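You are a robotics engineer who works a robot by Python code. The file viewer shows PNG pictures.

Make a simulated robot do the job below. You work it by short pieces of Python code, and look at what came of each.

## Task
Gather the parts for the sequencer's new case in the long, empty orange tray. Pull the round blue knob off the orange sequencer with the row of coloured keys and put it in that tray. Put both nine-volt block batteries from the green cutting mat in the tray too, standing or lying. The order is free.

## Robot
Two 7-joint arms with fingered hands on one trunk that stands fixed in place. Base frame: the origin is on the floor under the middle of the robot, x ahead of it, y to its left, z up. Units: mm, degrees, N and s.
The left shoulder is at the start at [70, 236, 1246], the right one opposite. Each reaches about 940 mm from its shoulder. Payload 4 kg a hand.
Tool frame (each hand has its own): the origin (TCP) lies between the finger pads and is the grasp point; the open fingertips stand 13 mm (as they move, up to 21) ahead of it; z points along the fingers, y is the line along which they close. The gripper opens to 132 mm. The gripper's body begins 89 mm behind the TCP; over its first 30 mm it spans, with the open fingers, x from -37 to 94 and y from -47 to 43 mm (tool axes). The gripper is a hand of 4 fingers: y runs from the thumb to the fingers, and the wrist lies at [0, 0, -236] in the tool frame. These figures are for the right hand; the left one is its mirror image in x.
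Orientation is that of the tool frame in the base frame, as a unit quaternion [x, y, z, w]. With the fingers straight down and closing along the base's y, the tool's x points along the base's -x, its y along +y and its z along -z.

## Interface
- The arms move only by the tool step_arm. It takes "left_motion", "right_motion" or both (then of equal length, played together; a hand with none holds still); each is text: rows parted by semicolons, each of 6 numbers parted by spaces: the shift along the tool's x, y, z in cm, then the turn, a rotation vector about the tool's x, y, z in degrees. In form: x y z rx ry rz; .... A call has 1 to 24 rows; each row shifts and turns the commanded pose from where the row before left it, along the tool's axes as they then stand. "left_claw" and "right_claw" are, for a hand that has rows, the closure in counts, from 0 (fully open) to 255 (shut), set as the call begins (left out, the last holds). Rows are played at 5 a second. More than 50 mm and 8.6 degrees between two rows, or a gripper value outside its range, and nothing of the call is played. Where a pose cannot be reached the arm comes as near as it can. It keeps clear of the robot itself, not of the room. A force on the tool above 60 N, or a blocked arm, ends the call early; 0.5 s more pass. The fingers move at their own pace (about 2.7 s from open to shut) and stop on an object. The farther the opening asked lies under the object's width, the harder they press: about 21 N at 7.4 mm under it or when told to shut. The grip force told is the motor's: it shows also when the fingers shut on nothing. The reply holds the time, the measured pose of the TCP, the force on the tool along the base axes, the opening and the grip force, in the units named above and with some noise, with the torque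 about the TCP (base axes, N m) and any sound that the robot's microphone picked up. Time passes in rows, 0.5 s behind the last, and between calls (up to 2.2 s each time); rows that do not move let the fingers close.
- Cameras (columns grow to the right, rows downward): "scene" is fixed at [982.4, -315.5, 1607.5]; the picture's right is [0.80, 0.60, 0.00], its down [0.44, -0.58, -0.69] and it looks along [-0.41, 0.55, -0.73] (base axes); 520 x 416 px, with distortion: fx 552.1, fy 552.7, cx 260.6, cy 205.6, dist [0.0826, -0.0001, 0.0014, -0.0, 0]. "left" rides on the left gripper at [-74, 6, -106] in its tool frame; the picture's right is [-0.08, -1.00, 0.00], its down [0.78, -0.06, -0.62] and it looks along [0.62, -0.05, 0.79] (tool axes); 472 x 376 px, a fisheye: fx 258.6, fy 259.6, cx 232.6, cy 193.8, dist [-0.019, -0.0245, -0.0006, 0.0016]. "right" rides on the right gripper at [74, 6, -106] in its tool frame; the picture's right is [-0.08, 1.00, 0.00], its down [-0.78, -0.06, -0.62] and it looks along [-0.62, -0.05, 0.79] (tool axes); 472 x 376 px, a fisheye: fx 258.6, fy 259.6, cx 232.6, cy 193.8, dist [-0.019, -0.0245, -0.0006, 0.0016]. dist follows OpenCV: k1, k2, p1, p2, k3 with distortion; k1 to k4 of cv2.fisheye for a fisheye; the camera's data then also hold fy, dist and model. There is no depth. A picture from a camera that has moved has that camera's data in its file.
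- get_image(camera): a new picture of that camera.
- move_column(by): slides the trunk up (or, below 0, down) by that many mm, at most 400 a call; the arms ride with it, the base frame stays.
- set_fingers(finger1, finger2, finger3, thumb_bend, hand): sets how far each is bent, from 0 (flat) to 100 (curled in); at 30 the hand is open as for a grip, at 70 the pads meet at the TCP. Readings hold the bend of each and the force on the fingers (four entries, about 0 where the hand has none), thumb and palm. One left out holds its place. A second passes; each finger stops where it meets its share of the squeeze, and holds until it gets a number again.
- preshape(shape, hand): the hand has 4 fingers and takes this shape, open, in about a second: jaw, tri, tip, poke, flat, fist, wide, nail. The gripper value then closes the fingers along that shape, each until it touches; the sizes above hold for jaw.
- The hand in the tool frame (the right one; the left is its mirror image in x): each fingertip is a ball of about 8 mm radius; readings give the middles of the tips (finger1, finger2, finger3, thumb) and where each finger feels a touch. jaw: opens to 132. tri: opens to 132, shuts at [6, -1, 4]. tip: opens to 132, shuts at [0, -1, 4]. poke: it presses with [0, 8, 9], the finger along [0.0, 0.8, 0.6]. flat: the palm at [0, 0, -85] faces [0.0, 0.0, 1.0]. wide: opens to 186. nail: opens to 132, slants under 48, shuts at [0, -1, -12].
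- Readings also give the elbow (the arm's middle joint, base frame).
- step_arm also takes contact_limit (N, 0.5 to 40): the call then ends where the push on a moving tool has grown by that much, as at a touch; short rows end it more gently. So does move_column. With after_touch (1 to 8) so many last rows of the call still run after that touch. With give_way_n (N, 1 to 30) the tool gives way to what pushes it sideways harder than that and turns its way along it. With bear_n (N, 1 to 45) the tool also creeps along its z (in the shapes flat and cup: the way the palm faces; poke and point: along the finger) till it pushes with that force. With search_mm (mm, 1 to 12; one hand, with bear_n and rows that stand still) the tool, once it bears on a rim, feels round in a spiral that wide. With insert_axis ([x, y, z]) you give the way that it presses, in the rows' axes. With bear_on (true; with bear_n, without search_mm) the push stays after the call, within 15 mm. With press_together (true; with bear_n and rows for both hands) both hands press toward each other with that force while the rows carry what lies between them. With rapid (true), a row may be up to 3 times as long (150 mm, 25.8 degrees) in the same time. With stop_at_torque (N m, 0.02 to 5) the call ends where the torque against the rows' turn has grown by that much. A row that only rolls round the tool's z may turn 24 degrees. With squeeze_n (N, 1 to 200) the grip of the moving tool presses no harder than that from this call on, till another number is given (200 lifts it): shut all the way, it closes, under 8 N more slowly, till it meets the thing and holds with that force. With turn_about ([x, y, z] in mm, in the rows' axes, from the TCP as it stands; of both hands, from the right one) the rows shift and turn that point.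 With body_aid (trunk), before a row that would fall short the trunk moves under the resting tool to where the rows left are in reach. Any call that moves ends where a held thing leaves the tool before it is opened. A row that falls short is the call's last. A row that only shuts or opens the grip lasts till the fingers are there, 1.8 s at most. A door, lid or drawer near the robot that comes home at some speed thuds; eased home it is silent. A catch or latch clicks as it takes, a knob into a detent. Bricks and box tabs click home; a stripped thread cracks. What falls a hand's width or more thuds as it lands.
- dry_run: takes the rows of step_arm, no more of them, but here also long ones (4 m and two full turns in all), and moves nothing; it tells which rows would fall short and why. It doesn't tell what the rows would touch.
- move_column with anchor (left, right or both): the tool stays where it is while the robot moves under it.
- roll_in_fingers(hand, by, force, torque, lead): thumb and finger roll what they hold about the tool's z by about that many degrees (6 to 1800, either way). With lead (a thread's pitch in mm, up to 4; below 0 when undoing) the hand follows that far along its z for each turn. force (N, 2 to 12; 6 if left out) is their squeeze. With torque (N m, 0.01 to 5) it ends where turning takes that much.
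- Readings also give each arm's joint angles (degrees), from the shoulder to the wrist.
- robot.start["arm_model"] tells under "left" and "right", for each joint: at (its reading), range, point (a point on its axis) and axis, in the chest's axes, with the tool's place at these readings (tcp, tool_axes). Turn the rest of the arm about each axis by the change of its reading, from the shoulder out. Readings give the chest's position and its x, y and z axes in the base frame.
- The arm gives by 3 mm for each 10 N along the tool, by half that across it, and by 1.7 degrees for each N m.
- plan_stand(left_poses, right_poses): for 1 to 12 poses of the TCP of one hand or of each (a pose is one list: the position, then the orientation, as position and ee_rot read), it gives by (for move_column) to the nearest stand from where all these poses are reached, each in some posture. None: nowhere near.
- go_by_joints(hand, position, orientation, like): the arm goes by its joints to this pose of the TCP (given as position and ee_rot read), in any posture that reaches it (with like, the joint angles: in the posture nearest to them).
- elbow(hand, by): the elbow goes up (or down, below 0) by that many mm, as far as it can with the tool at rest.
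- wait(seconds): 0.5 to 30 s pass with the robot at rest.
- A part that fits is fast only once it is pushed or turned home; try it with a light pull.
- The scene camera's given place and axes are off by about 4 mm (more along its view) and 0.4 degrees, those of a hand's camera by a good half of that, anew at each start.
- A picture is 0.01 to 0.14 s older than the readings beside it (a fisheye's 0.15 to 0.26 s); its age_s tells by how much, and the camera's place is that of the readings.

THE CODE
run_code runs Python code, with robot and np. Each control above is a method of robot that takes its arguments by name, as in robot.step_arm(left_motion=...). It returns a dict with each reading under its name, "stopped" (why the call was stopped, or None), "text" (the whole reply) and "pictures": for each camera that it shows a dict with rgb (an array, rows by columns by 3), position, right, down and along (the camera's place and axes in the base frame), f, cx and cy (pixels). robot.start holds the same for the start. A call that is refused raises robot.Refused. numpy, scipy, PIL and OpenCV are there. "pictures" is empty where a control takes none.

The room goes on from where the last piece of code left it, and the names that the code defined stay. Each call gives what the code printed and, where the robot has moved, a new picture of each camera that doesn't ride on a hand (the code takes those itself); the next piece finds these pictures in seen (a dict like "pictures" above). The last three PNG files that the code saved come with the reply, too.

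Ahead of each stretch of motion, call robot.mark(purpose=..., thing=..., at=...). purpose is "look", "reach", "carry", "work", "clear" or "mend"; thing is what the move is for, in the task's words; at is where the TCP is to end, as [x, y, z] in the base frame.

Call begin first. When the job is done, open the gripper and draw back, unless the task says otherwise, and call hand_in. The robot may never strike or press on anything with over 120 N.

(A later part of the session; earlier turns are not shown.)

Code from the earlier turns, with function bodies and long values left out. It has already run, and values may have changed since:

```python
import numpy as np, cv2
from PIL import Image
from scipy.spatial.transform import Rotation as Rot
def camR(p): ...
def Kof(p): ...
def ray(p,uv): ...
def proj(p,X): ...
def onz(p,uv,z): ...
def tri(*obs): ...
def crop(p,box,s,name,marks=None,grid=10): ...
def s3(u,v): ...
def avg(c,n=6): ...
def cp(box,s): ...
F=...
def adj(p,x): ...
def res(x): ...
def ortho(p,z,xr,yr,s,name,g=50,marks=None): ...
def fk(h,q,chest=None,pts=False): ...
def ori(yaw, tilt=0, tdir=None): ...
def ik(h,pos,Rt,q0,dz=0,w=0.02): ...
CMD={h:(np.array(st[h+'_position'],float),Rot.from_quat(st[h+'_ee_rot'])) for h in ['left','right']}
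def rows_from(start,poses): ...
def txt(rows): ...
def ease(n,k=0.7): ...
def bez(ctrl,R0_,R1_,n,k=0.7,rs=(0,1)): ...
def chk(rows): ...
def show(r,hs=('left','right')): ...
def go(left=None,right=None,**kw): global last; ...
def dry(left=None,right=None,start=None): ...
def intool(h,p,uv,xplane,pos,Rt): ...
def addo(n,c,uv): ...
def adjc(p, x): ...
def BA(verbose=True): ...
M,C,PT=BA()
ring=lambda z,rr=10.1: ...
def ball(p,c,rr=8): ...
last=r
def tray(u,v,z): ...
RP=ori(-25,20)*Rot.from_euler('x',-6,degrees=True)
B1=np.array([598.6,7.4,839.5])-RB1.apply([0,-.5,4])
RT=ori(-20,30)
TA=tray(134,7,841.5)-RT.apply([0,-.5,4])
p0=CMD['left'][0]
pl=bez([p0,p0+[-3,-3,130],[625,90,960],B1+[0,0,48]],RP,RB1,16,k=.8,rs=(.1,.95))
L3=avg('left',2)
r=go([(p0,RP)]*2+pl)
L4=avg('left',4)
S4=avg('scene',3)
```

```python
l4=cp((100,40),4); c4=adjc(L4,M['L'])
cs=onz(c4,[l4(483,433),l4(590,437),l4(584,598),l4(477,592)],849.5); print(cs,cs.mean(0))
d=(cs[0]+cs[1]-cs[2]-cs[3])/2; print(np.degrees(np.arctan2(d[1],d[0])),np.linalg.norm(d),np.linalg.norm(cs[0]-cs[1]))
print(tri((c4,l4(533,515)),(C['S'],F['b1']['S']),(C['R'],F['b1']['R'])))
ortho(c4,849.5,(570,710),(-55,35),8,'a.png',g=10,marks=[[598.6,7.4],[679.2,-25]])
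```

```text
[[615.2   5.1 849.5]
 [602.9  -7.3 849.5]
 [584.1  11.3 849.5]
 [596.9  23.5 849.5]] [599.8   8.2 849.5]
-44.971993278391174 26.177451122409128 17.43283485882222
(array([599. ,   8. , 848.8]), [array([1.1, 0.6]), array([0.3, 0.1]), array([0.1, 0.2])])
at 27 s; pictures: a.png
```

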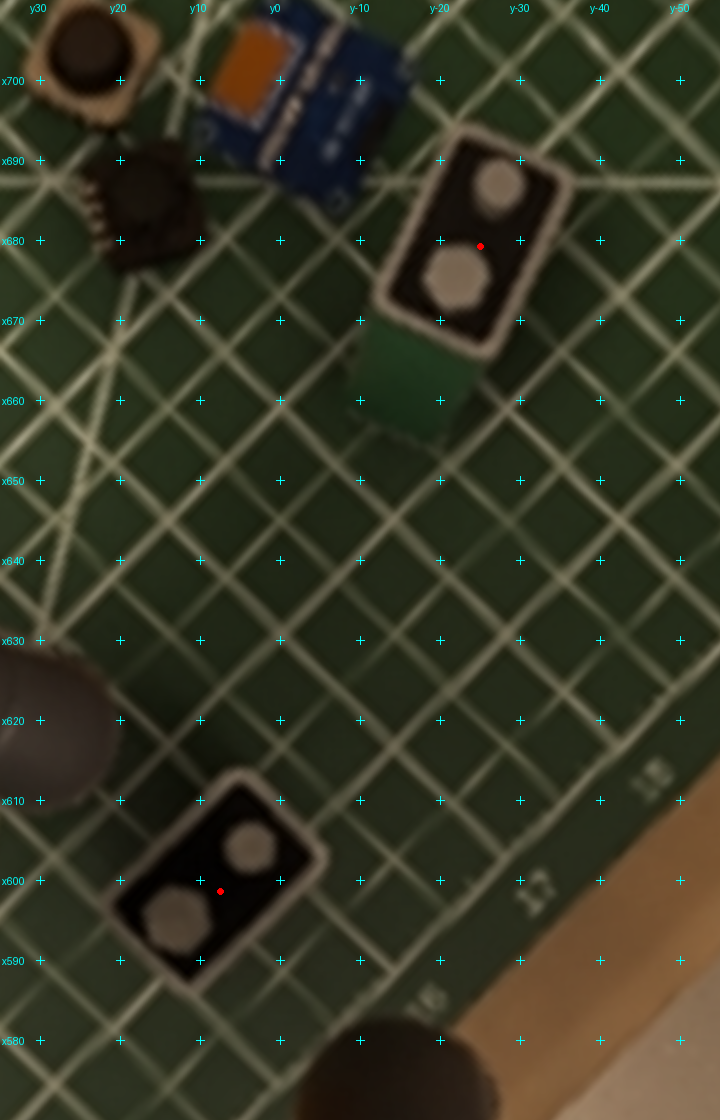

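```python
RB1=ori(-45.3,30); B1=np.array([599.6,8.0,839.])-RB1.apply([0,-.8,4])
CMD['left']=(np.array(last['left_position']),CMD['left'][1])
r=go(bez([CMD['left'][0],B1+[0,0,25],B1],CMD['left'][1],RB1,6,k=.9)); show(r,['left'])
L5=avg('left',2); crop(L5,(150,100,320,240),6,'a.png',grid=20)
```

```text
t 28.7 stopped None chest [3.7, -0.7, 1248.6]
left [597.8, 10.4, 842.7] cmd [598.8  10.  842.5] rot err [-0.   0.1  0.1] F [0.4, -0.1, -1.1] gap 32.8 grip 0.0
   tips [[-22.8, 102.3, -12.2], [0.5, 23.4, 5.2], [22.9, 102.4, -12.2], [-0.1, -25.3, 4.1]] ff [0.0, 0.0, 0.0, 0.1, 0.1, 0.0] q [95.4, 23.4, -122.6, 97.9, -32.2, -12.8, -154.9]
  > left joints allow a turn about the tool's z of: [30.0, -360.0]
at 29 s; pictures: scene, a.png
```

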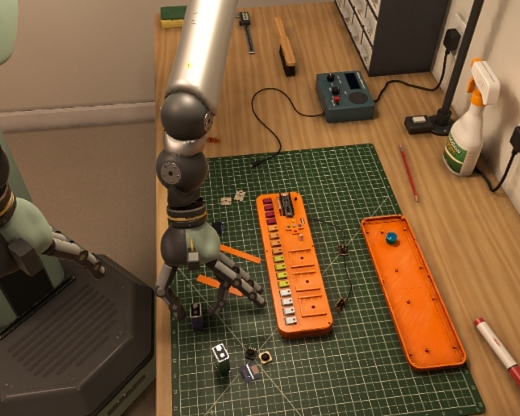

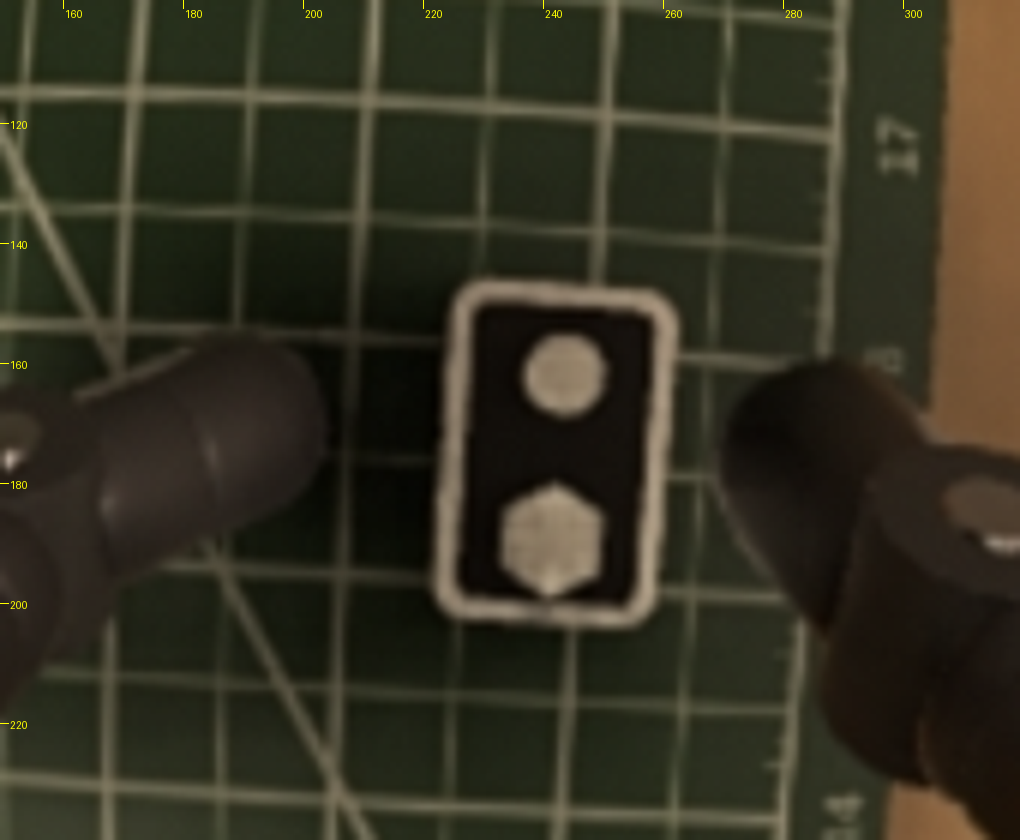

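```python
L5=avg('left',3); c5=adjc(L5,M['L']); l5=cp((150,100),6)
crop(L5,(150,100,320,240),6,'a.png',grid=20)
X=onz(c5,l5(557,454),849.5); print(X, L5['position'])
lp=np.array(last['left_position']); lR=Rot.from_quat(last['left_ee_rot'])
print(lR.inv().apply(np.r_[X[:2],839]-lp))
print(intool('left',c5,l5(328,425),0,lp,lR),intool('left',c5,l5(720,450),0,lp,lR))
```

```text
[597.7   5.9 849.5] [610.2   5.8 970.4]
[-0.9 -3.3  4.8]
[ 0.  15.6  7.1] [  0.  -18.5   7. ]
at 29 s; pictures: a.png
```

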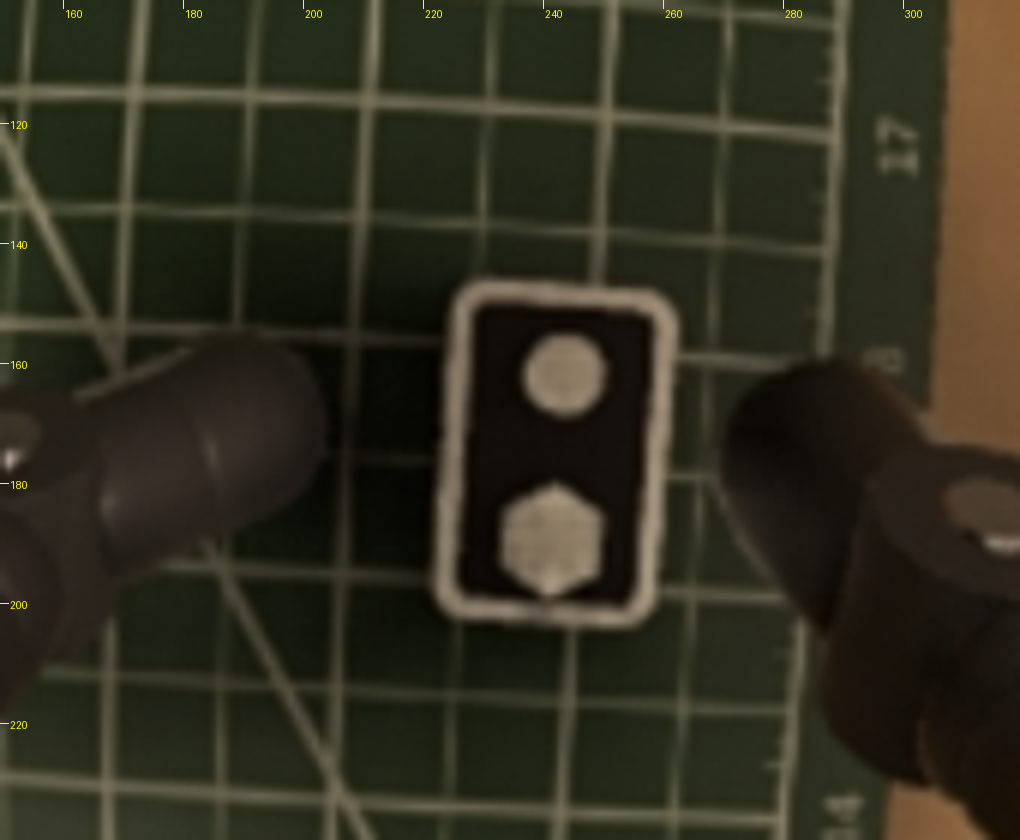

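```python
CMD['left']=(np.array(last['left_position']),RB1)
g=CMD['left'][0]+RB1.apply([0,-1.4,0])
r=go([(g,RB1)]*5,left_claw=255,squeeze_n=15); show(r,['left'])
L5=avg('left',2); crop(L5,(150,100,320,240),6,'a.png',grid=20)
```

```text
t 30.2 stopped None chest [3.9, -0.8, 1248.6]
left [597.4, 8.7, 842.5] cmd [596.8   9.4 842.7] rot err [0.  0.1 0. ] F [1.1, 0.0, 0.2] gap 11.8 grip 15.1
   tips [[-23.6, 96.2, -6.6], [-0.3, 13.7, 4.9], [23.2, 96.9, -7.2], [-0.4, -14.0, 2.8]] ff [0.0, 14.5, 0.0, 0.0, 14.7, 0.0] q [95.3, 23.2, -122.6, 97.9, -32.2, -13.0, -154.7]
  > left_touch: [-, [-0.1, 8.6, 5.1], -, [-0.3, -7.9, 3.5]]
  > left joints allow a turn about the tool's z of: [30.0, -360.0]
at 30 s; pictures: scene, a.png
```

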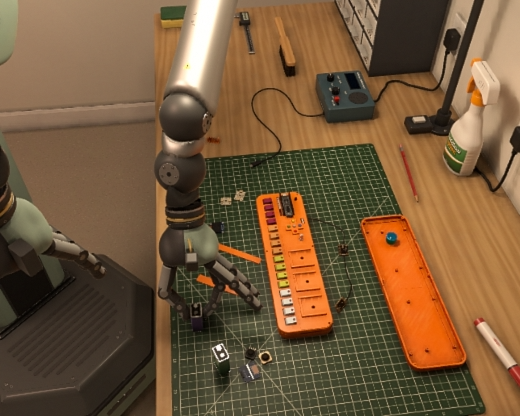

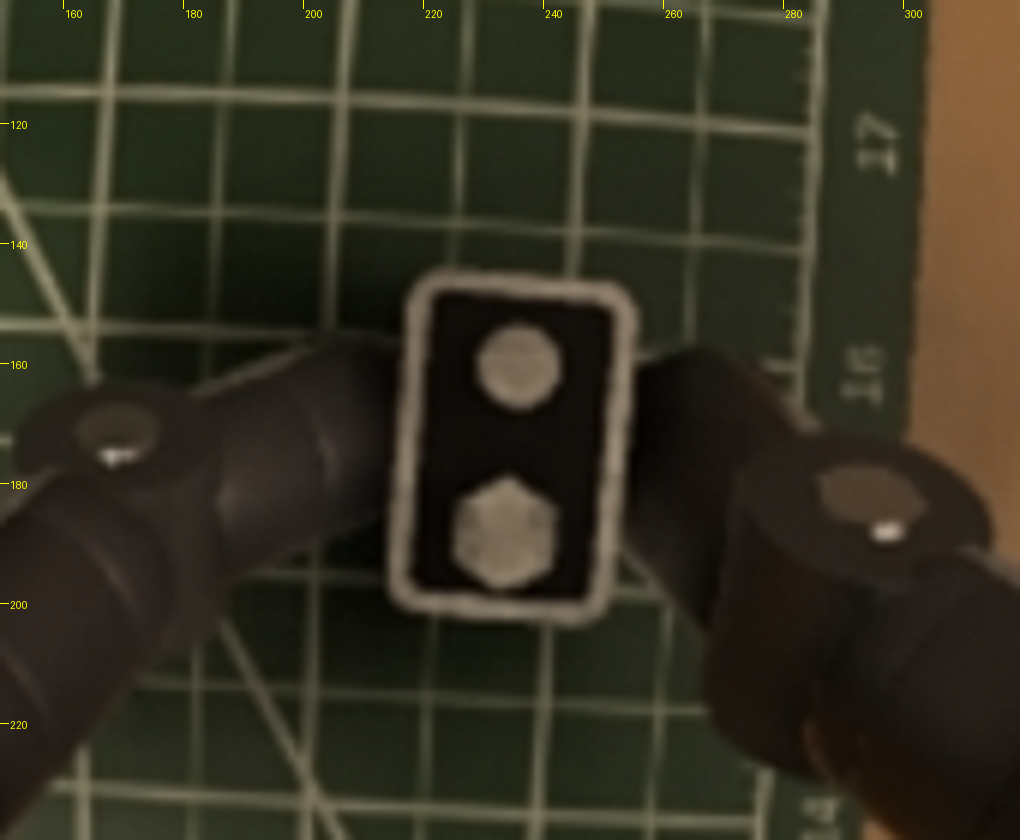

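```python
p0=np.array(last['left_position']); CMD['left']=(p0,RB1)
pl=bez([p0,p0+[0,0,125],TA+[-25,-30,125],TA+[0,0,13]],RB1,RT,18,k=.85,rs=(.1,.85))
rr=rows_from(CMD['left'],pl); print(chk(rr)); print([p[0] for p in pl])
d=robot.dry_run(left_motion=txt(rows_from(CMD['left'],pl+[(TA-[0,0,3],RT)]))); print(d['text'])
if 'every row is in reach' in d['text']:
    robot.mark(purpose='carry',thing='purple nine-volt battery to the orange tray',at=[float(v) for v in TA])
    r=go(pl); show(r,['left'])
    L6=avg('left',2); S6=avg('scene',3)
    crop(L6,(100,40,400,300),4,'b.png',grid=20); crop(S6,(300,160,500,400),5,'c.png',grid=20)
```

```text
(18, np.float64(36.6), np.float64(2.8))
[array([597.6,   8.9, 849.1]), array([599.1,  10.8, 861.1]), array([603.6,  16.4, 877.1]), array([612.8,  27.7, 894.4]), array([626.6,  44.8, 910. ]), array([644.2,  66.5, 922.6]), array([664.6,  91.6, 931.6]), array([686.7, 118.9, 937.2]), array([709.6, 147.3, 939.2]), array([732.6, 175.7, 937.9]), array([754.8, 203. , 933.2]), array([775.4, 228.4, 925.5]), array([793.6, 250.8, 915. ]), array([808.6, 269.2, 902.1]), array([819.8, 283. , 888.1]), array([827.1, 291.8, 874.7]), array([830.9, 296.5, 864.1]), array([832.5, 298.4, 858. ])]
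every row is in reach
left fingertips at the last pose, as now bent (base frame): [[882.0, 384.0, 860.0], [840.0, 311.0, 838.0], [844.0, 398.0, 837.0], [830.0, 285.0, 840.0]]
t 34.8 stopped None chest [5.1, -0.0, 1244.7]
left [831.5, 297.4, 858.4] cmd [832.5 298.4 858. ] rot err [ 0.2  0.2 -0.2] F [0.3, -1.0, -2.1] gap 11.2 grip 15.2
   tips [[-22.6, 82.0, 2.4], [-0.3, 13.7, 4.9], [23.1, 81.5, 1.7], [-0.4, -14.0, 2.8]] ff [0.1, 14.6, 0.1, 0.0, 14.4, 0.0] q [89.0, 22.5, -127.3, 38.5, -30.9, 22.4, -163.0]
  > left_touch: [-, [-0.3, 9.6, 4.9], -, [-0.7, -7.2, 3.6]]
  > left joints allow a turn about the tool's z of: [20.0, -360.0]
at 35 s; pictures: scene, b.png, c.png
```

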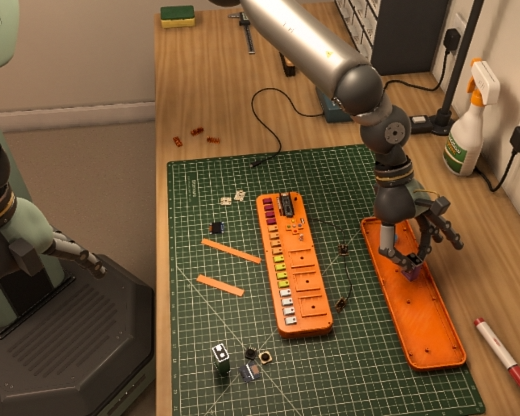

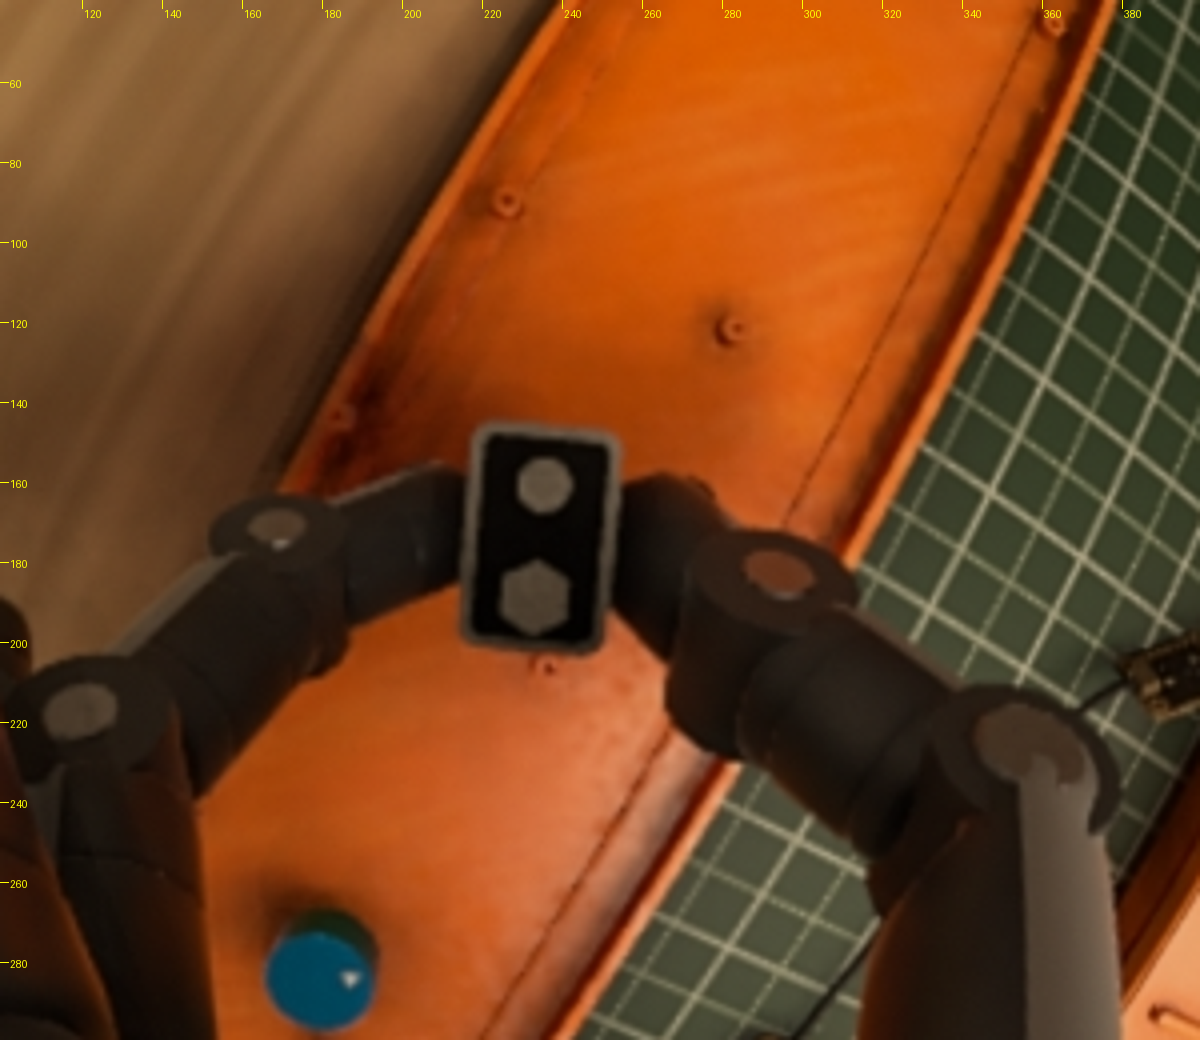

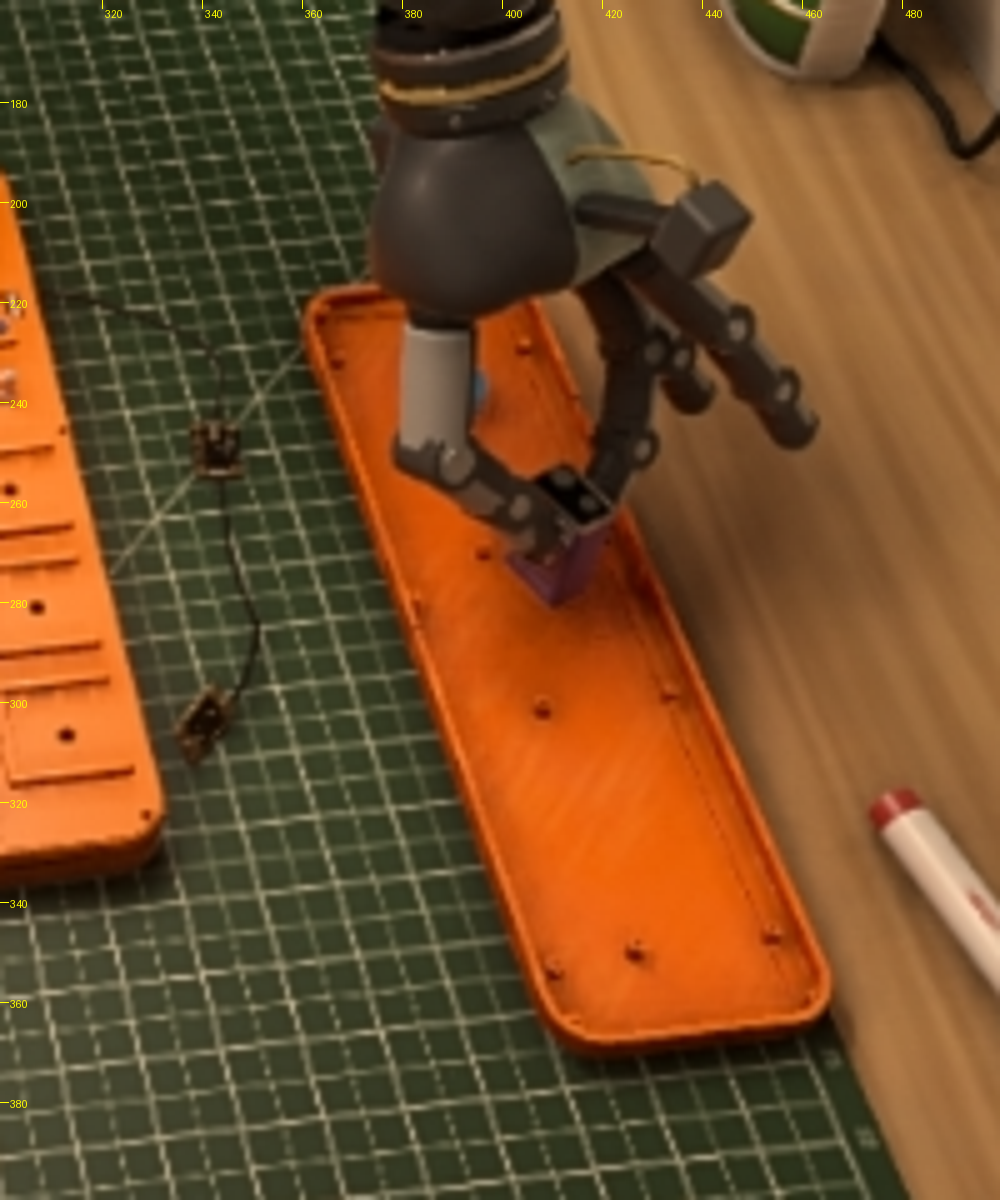

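```python
p0=np.array(last['left_position']); CMD['left']=(p0,RT)
ps=[(p0+[0,0,-d],RT) for d in [4,7.5,9.5,11,12,13,14,15,16]]
r=go(ps,contact_limit=3); show(r,['left'])
L6=avg('left',2); crop(L6,(100,40,400,300),3,'b.png',grid=20)
```

```text
t 37.0 stopped stopped in row 8 (left hand): the force on the tool changed by as much as was asked; the commanded pose now lies on the row's line, as far along as the tool got chest [5.0, -0.1, 1244.6]
left [834.4, 296.9, 846.9] cmd [834.4 296.9 846.9] rot err [0. 0. 0.] F [0.6, 0.3, 0.0] gap 11.2 grip 14.8
   tips [[-22.6, 82.0, 2.4], [-0.3, 13.7, 4.9], [23.1, 81.5, 1.7], [-0.4, -14.0, 2.8]] ff [0.0, 14.7, 0.0, 0.0, 14.4, 0.0] q [86.9, 20.7, -127.9, 34.6, -29.7, 23.8, -162.9]
  > left_touch: [-, [0.5, 9.1, 4.9], -, [0.2, -7.8, 4.0]]
  > left joints allow a turn about the tool's z of: [20.0, -360.0]
  > stopped in row 8 (left hand): the force on the tool changed by as much as was asked; the commanded pose now lies on the row's line, as far along as the tool got
at 37 s; pictures: scene, b.png
```

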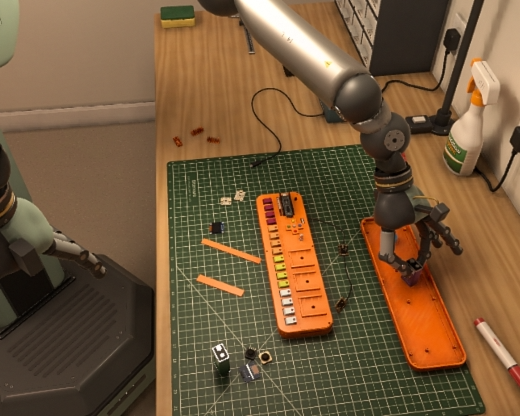

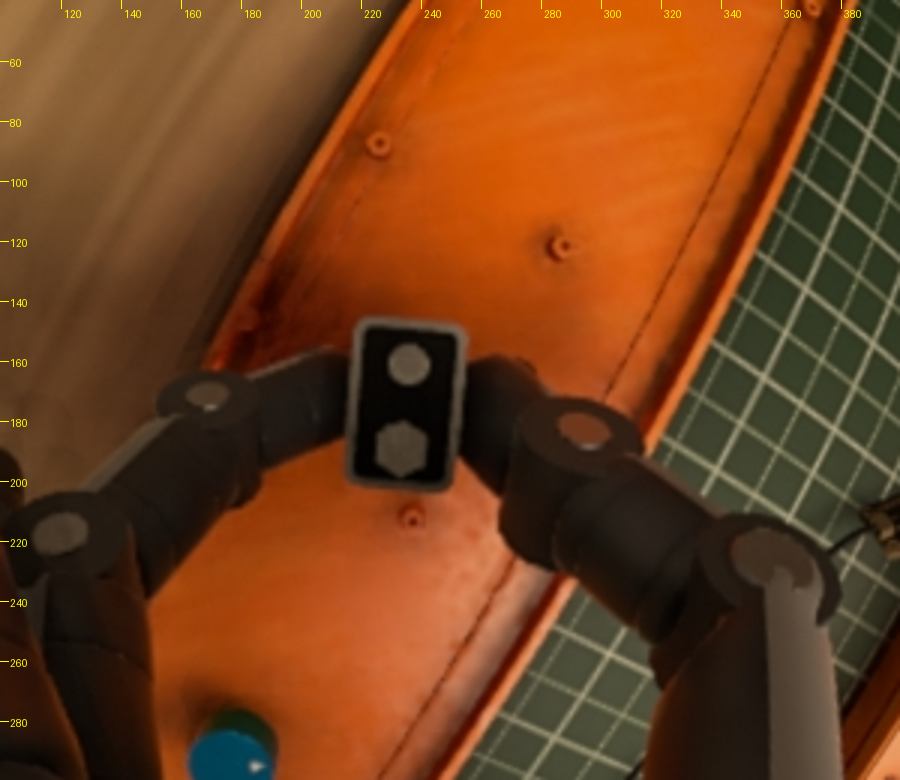

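```python
p0=CMD['left'][0]; CMD['left']=(p0,RT)
robot.mark(purpose='clear',thing='purple nine-volt battery: let it go in the tray',at=[float(v) for v in p0])
p1=p0-[0,0,.6]
r=go([(p1,RT)]*4,left_claw=186); show(r,['left'])
RB2=ori(-26,30); B2=np.array([679.6,-24.6,839.5])-RB2.apply([0,-.8,4])
if r['left_finger_gap']>26:
    pl=bez([p1,p1+[0,0,110],B2+[10,40,120],B2+[0,0,45]],RT,RB2,16,k=.8,rs=(.15,.9))
    print(chk(rows_from(CMD['left'],pl)),[p[0] for p in pl[:5]])
    robot.mark(purpose='reach',thing='green nine-volt battery',at=[float(v) for v in B2])
    r=go(pl); show(r,['left'])
    L7=avg('left',3); S7=avg('scene',3)
    crop(L7,(0,0,400,300),4,'b.png',grid=20); crop(S7,(160,120,480,400),4,'c.png',grid=20)
```

```text
t 39.3 stopped None chest [4.9, -0.0, 1244.7]
left [834.1, 298.7, 845.2] cmd [834.4 296.9 846.3] rot err [ 0.2  0.2 -0.2] F [-0.5, -0.6, 0.7] gap 35.2 grip 0.1
   tips [[-22.5, 100.2, -9.0], [0.2, 26.5, 4.8], [22.6, 98.4, -7.9], [-0.5, -27.9, 3.5]] ff [0.1, 0.1, 0.0, 0.0, 0.0, 0.0] q [87.0, 21.0, -127.8, 35.3, -29.6, 23.4, -162.9]
  > left joints allow a turn about the tool's z of: [20.0, -360.0]
(16, np.float64(37.0), np.float64(0.7)) [array([834.1, 296.4, 854.5]), array([832.3, 292.8, 868.3]), array([827.1, 283. , 885.1]), array([818.2, 265.7, 901.4]), array([806. , 242.1, 915. ])]
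t 43.0 stopped None chest [3.9, 0.0, 1244.8]
left [676.0, -22.5, 888.6] cmd [678.2 -23.  888. ] rot err [ 0.1  0.2 -0.1] F [0.1, -0.1, 0.1] gap 35.2 grip 0.0
   tips [[-22.4, 102.3, -12.6], [0.2, 26.5, 4.8], [22.6, 98.4, -7.9], [-0.5, -27.9, 3.5]] ff [0.0, 0.1, 0.0, 0.0, 0.1, 0.0] q [97.4, 11.6, -116.9, 82.8, -44.8, -11.5, -134.5]
  > left joints allow a turn about the tool's z of: [50.0, -360.0]
at 43 s; pictures: scene, b.png, c.png
```

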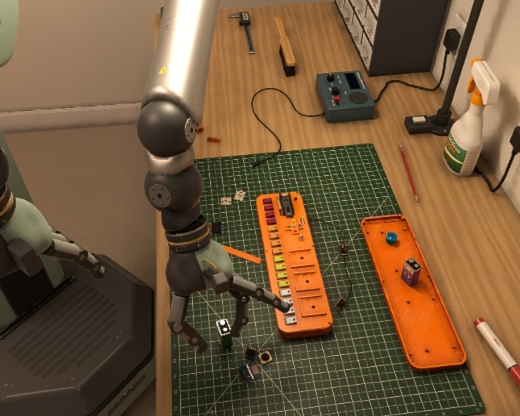

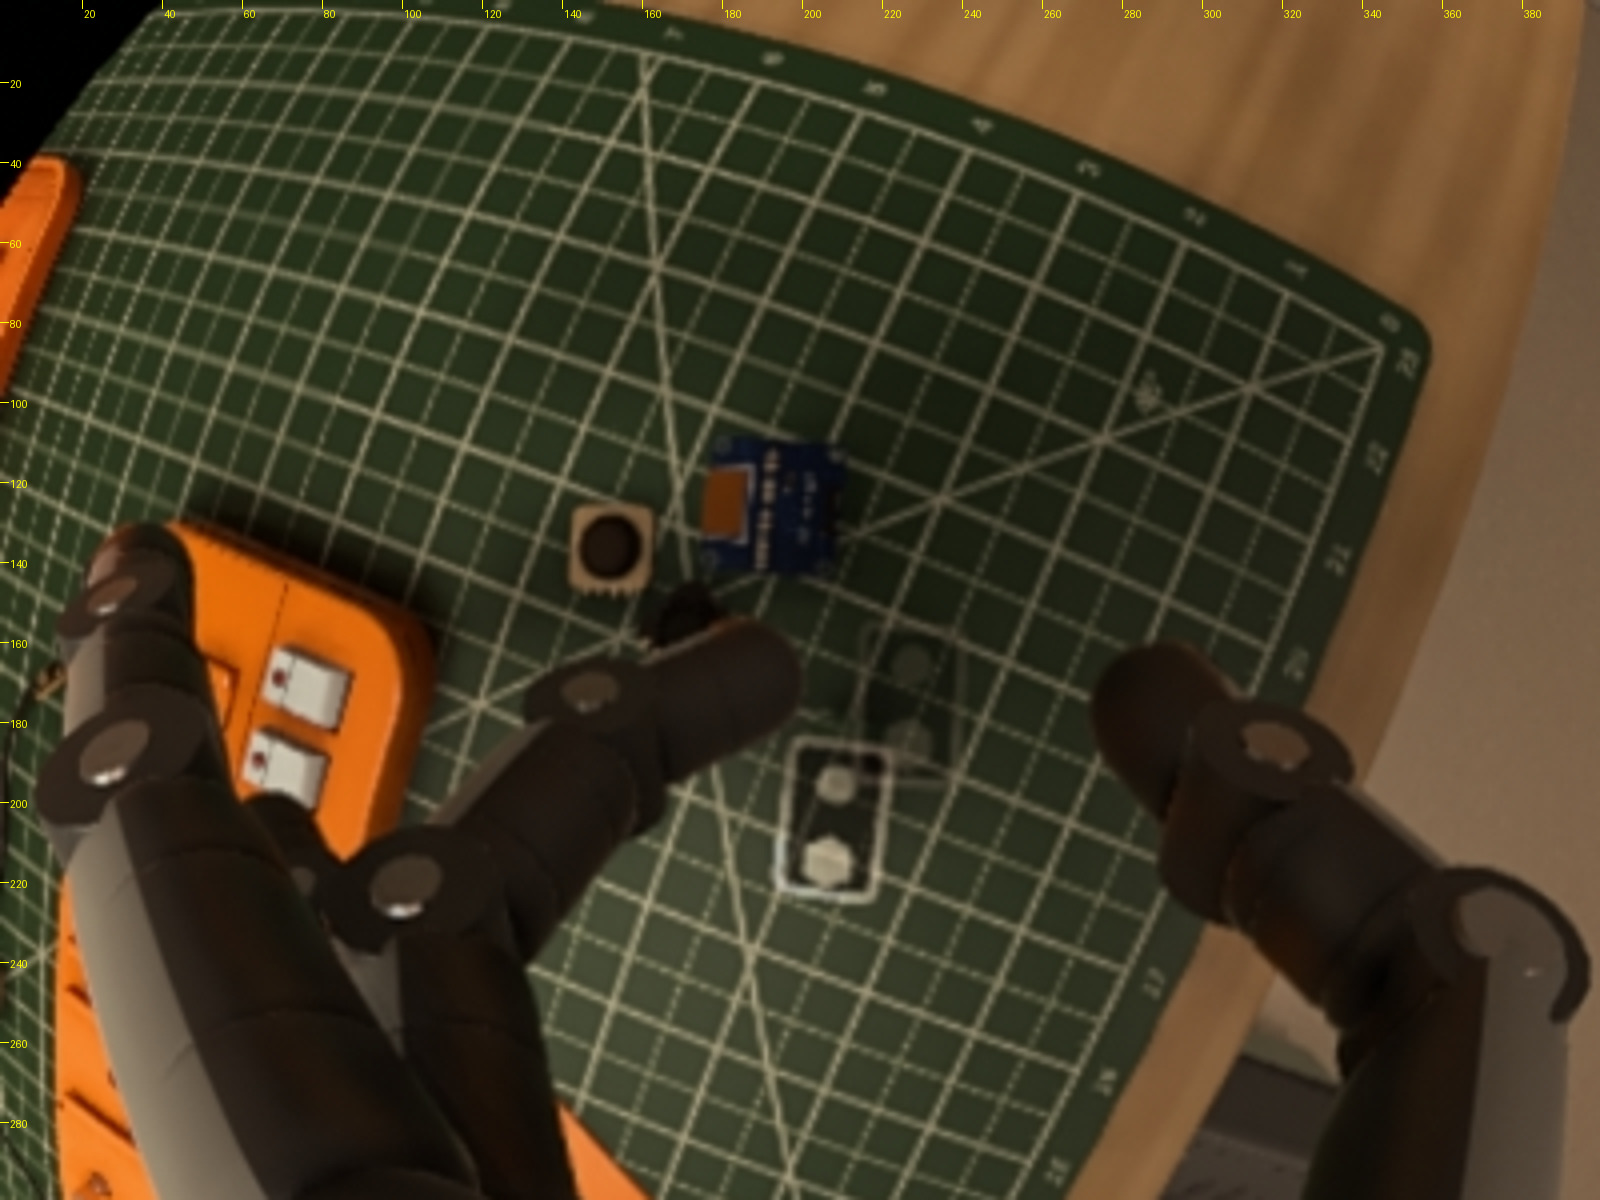

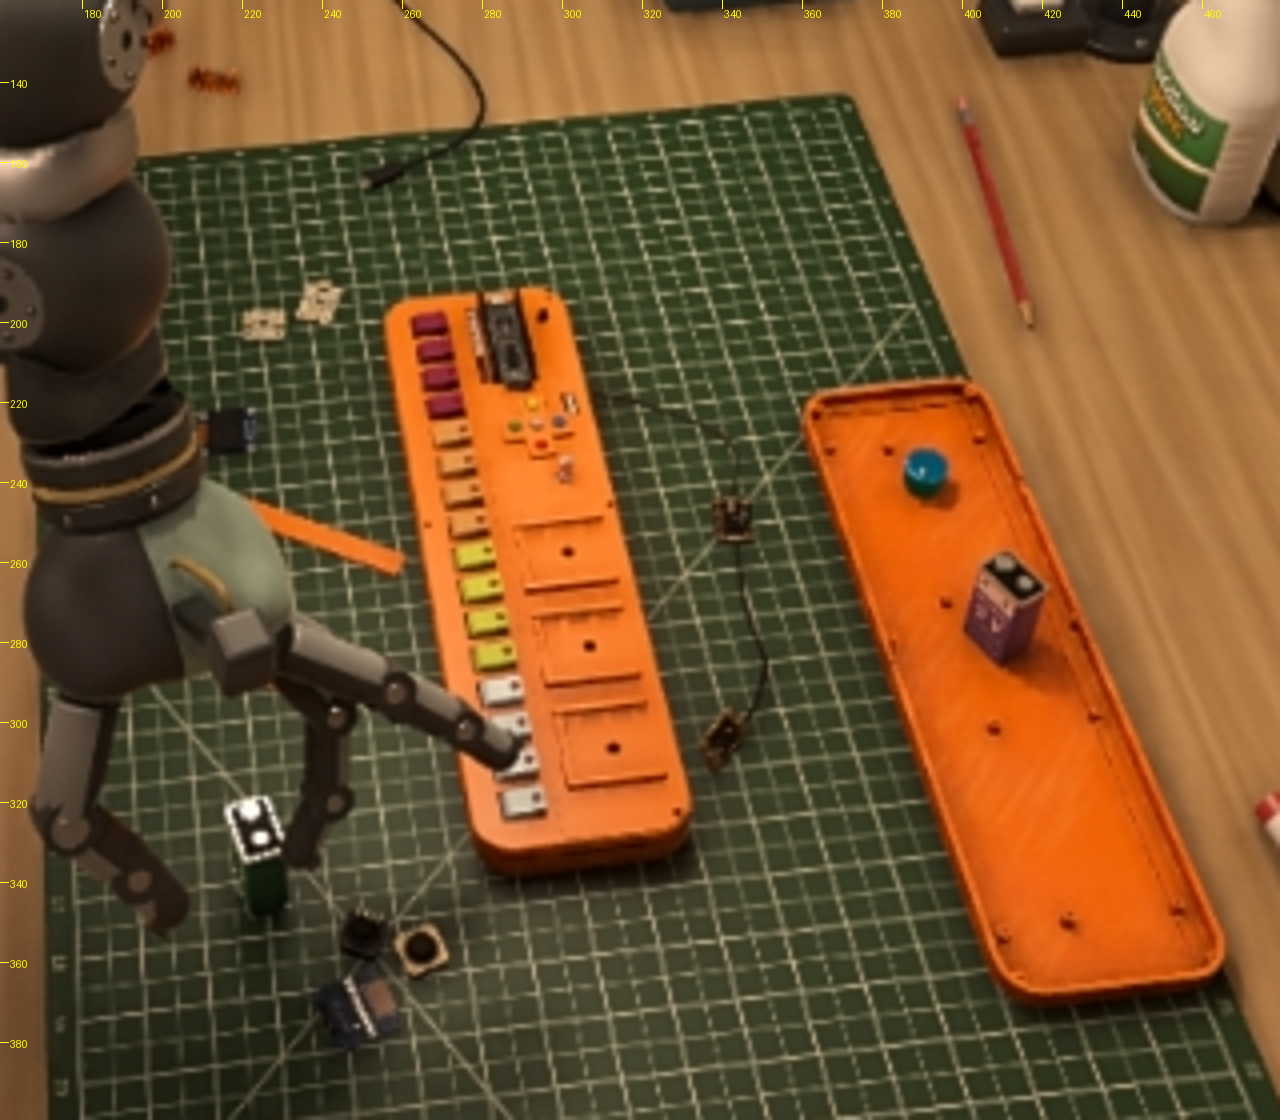

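```python
A=robot.get_image(camera='left')['pictures']['left']
L7=avg('left',4); S7=avg('scene',4); R7=avg('right',3)
print(np.abs(A['rgb'].astype(float)-L7['rgb']).max(), L7['position'], A['age_s'])
c7=adjc(L7,M['L']); s7=adjc(S7,M['S']); r7=adjc(R7,M['R'])
crop(L7,(130,120,300,260),7,'a.png',grid=20)
Image.fromarray(np.hstack([np.array(ortho(c,849.5,(610,710),(-50,40),6,None,g=10)) for c in (c7,s7,r7)])).save('b.png')
```

```text
10.0 [ 687.5  -21.  1016.7] 0.164
at 43 s; pictures: a.png, b.png
```

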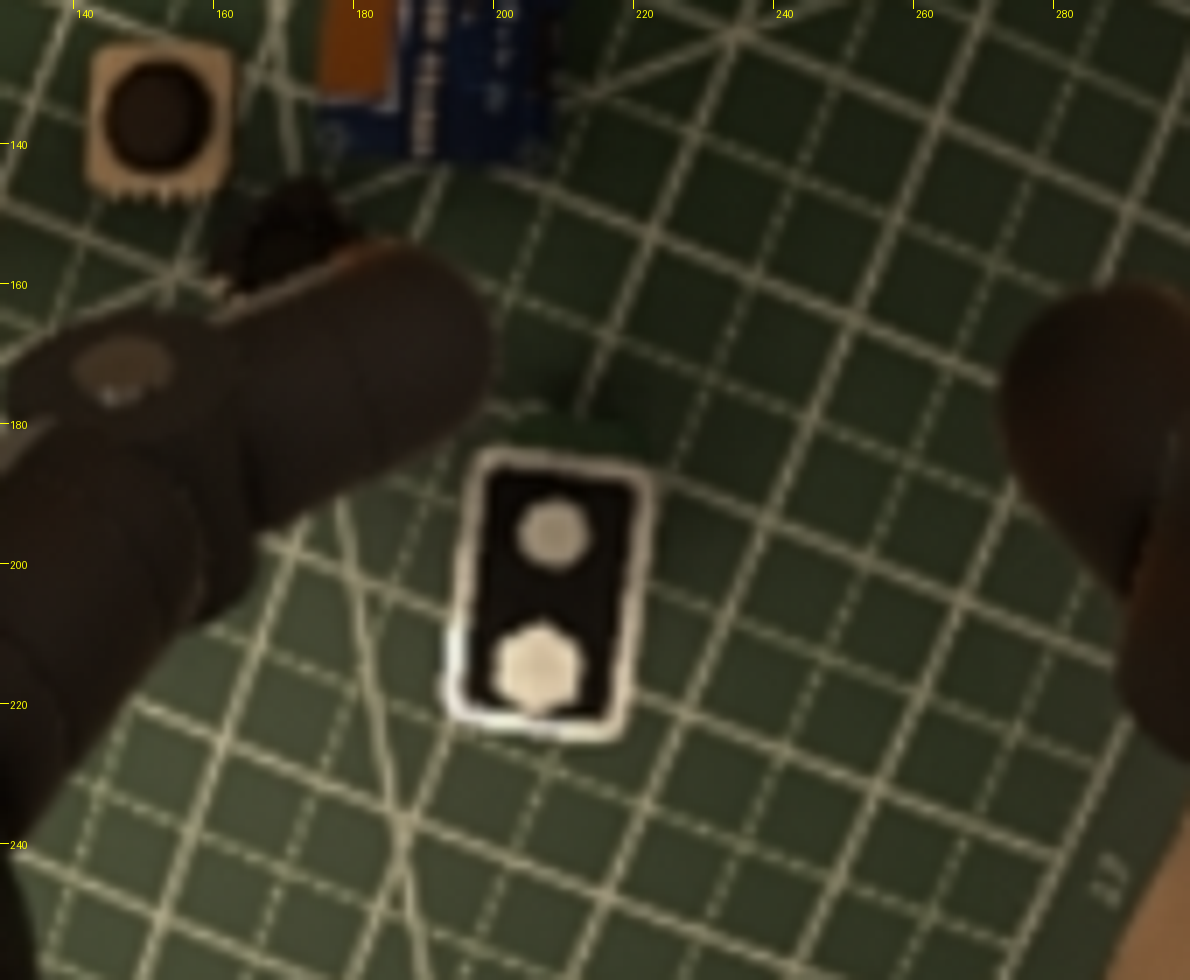

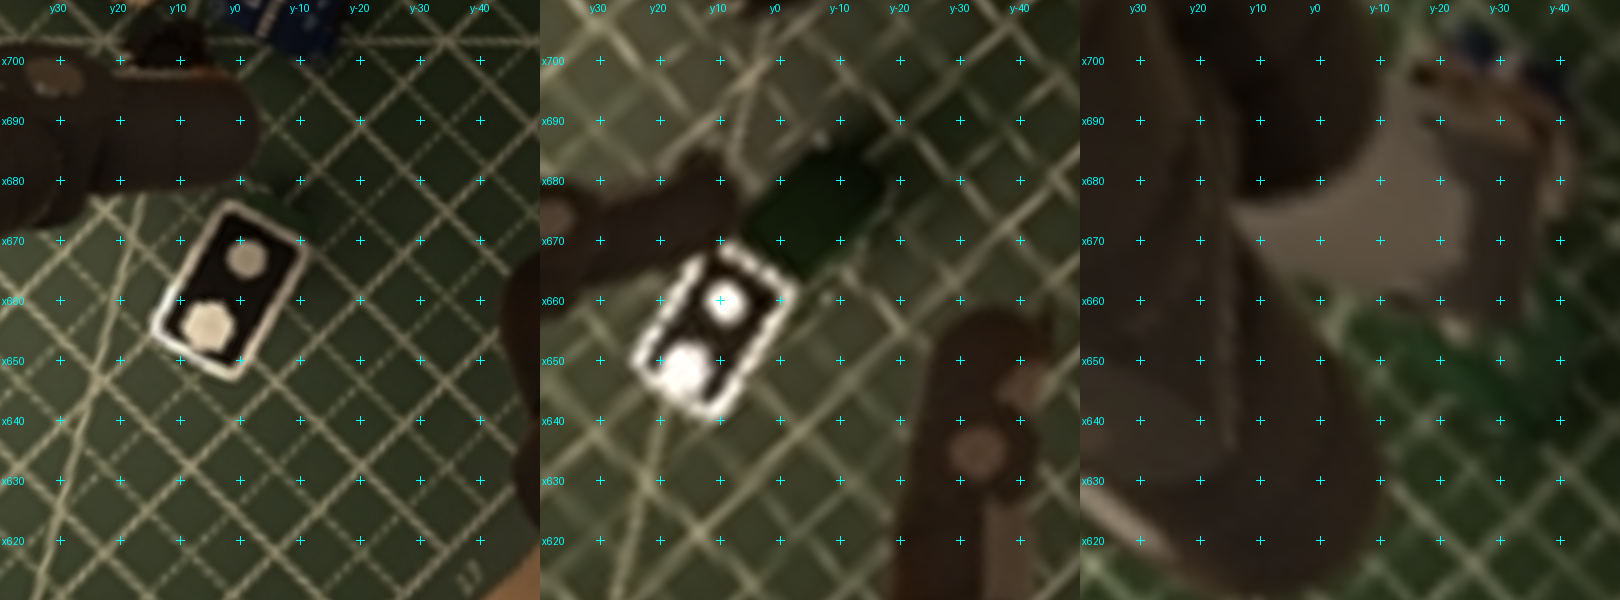

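```python
r=robot.wait(seconds=1.0); last=r; show(r,['left'])
L7=avg('left',4); S7=avg('scene',4)
c7=adjc(L7,M['L']); s7=adjc(S7,M['S'])
crop(L7,(0,60,400,330),4,'a.png',grid=20)
Image.fromarray(np.hstack([np.array(ortho(c,849.5,(600,700),(-30,60),8,None,g=10)) for c in (c7,s7)])).save('b.png')
```

```text
t 44.2 stopped None chest [3.9, 0.1, 1244.8]
left [675.3, -21.9, 887.6] cmd [678.2 -23.  888. ] rot err [ 0.1  0.2 -0.1] F [0.8, -0.1, 0.3] gap 35.2 grip 0.0
   tips [[-22.4, 102.3, -12.6], [0.2, 26.5, 4.8], [22.6, 98.4, -7.9], [-0.5, -27.9, 3.5]] ff [0.0, 0.1, 0.0, 0.0, 0.0, 0.0] q [97.4, 11.6, -116.9, 82.7, -44.8, -11.5, -134.6]
at 44 s; pictures: scene, a.png, b.png
```

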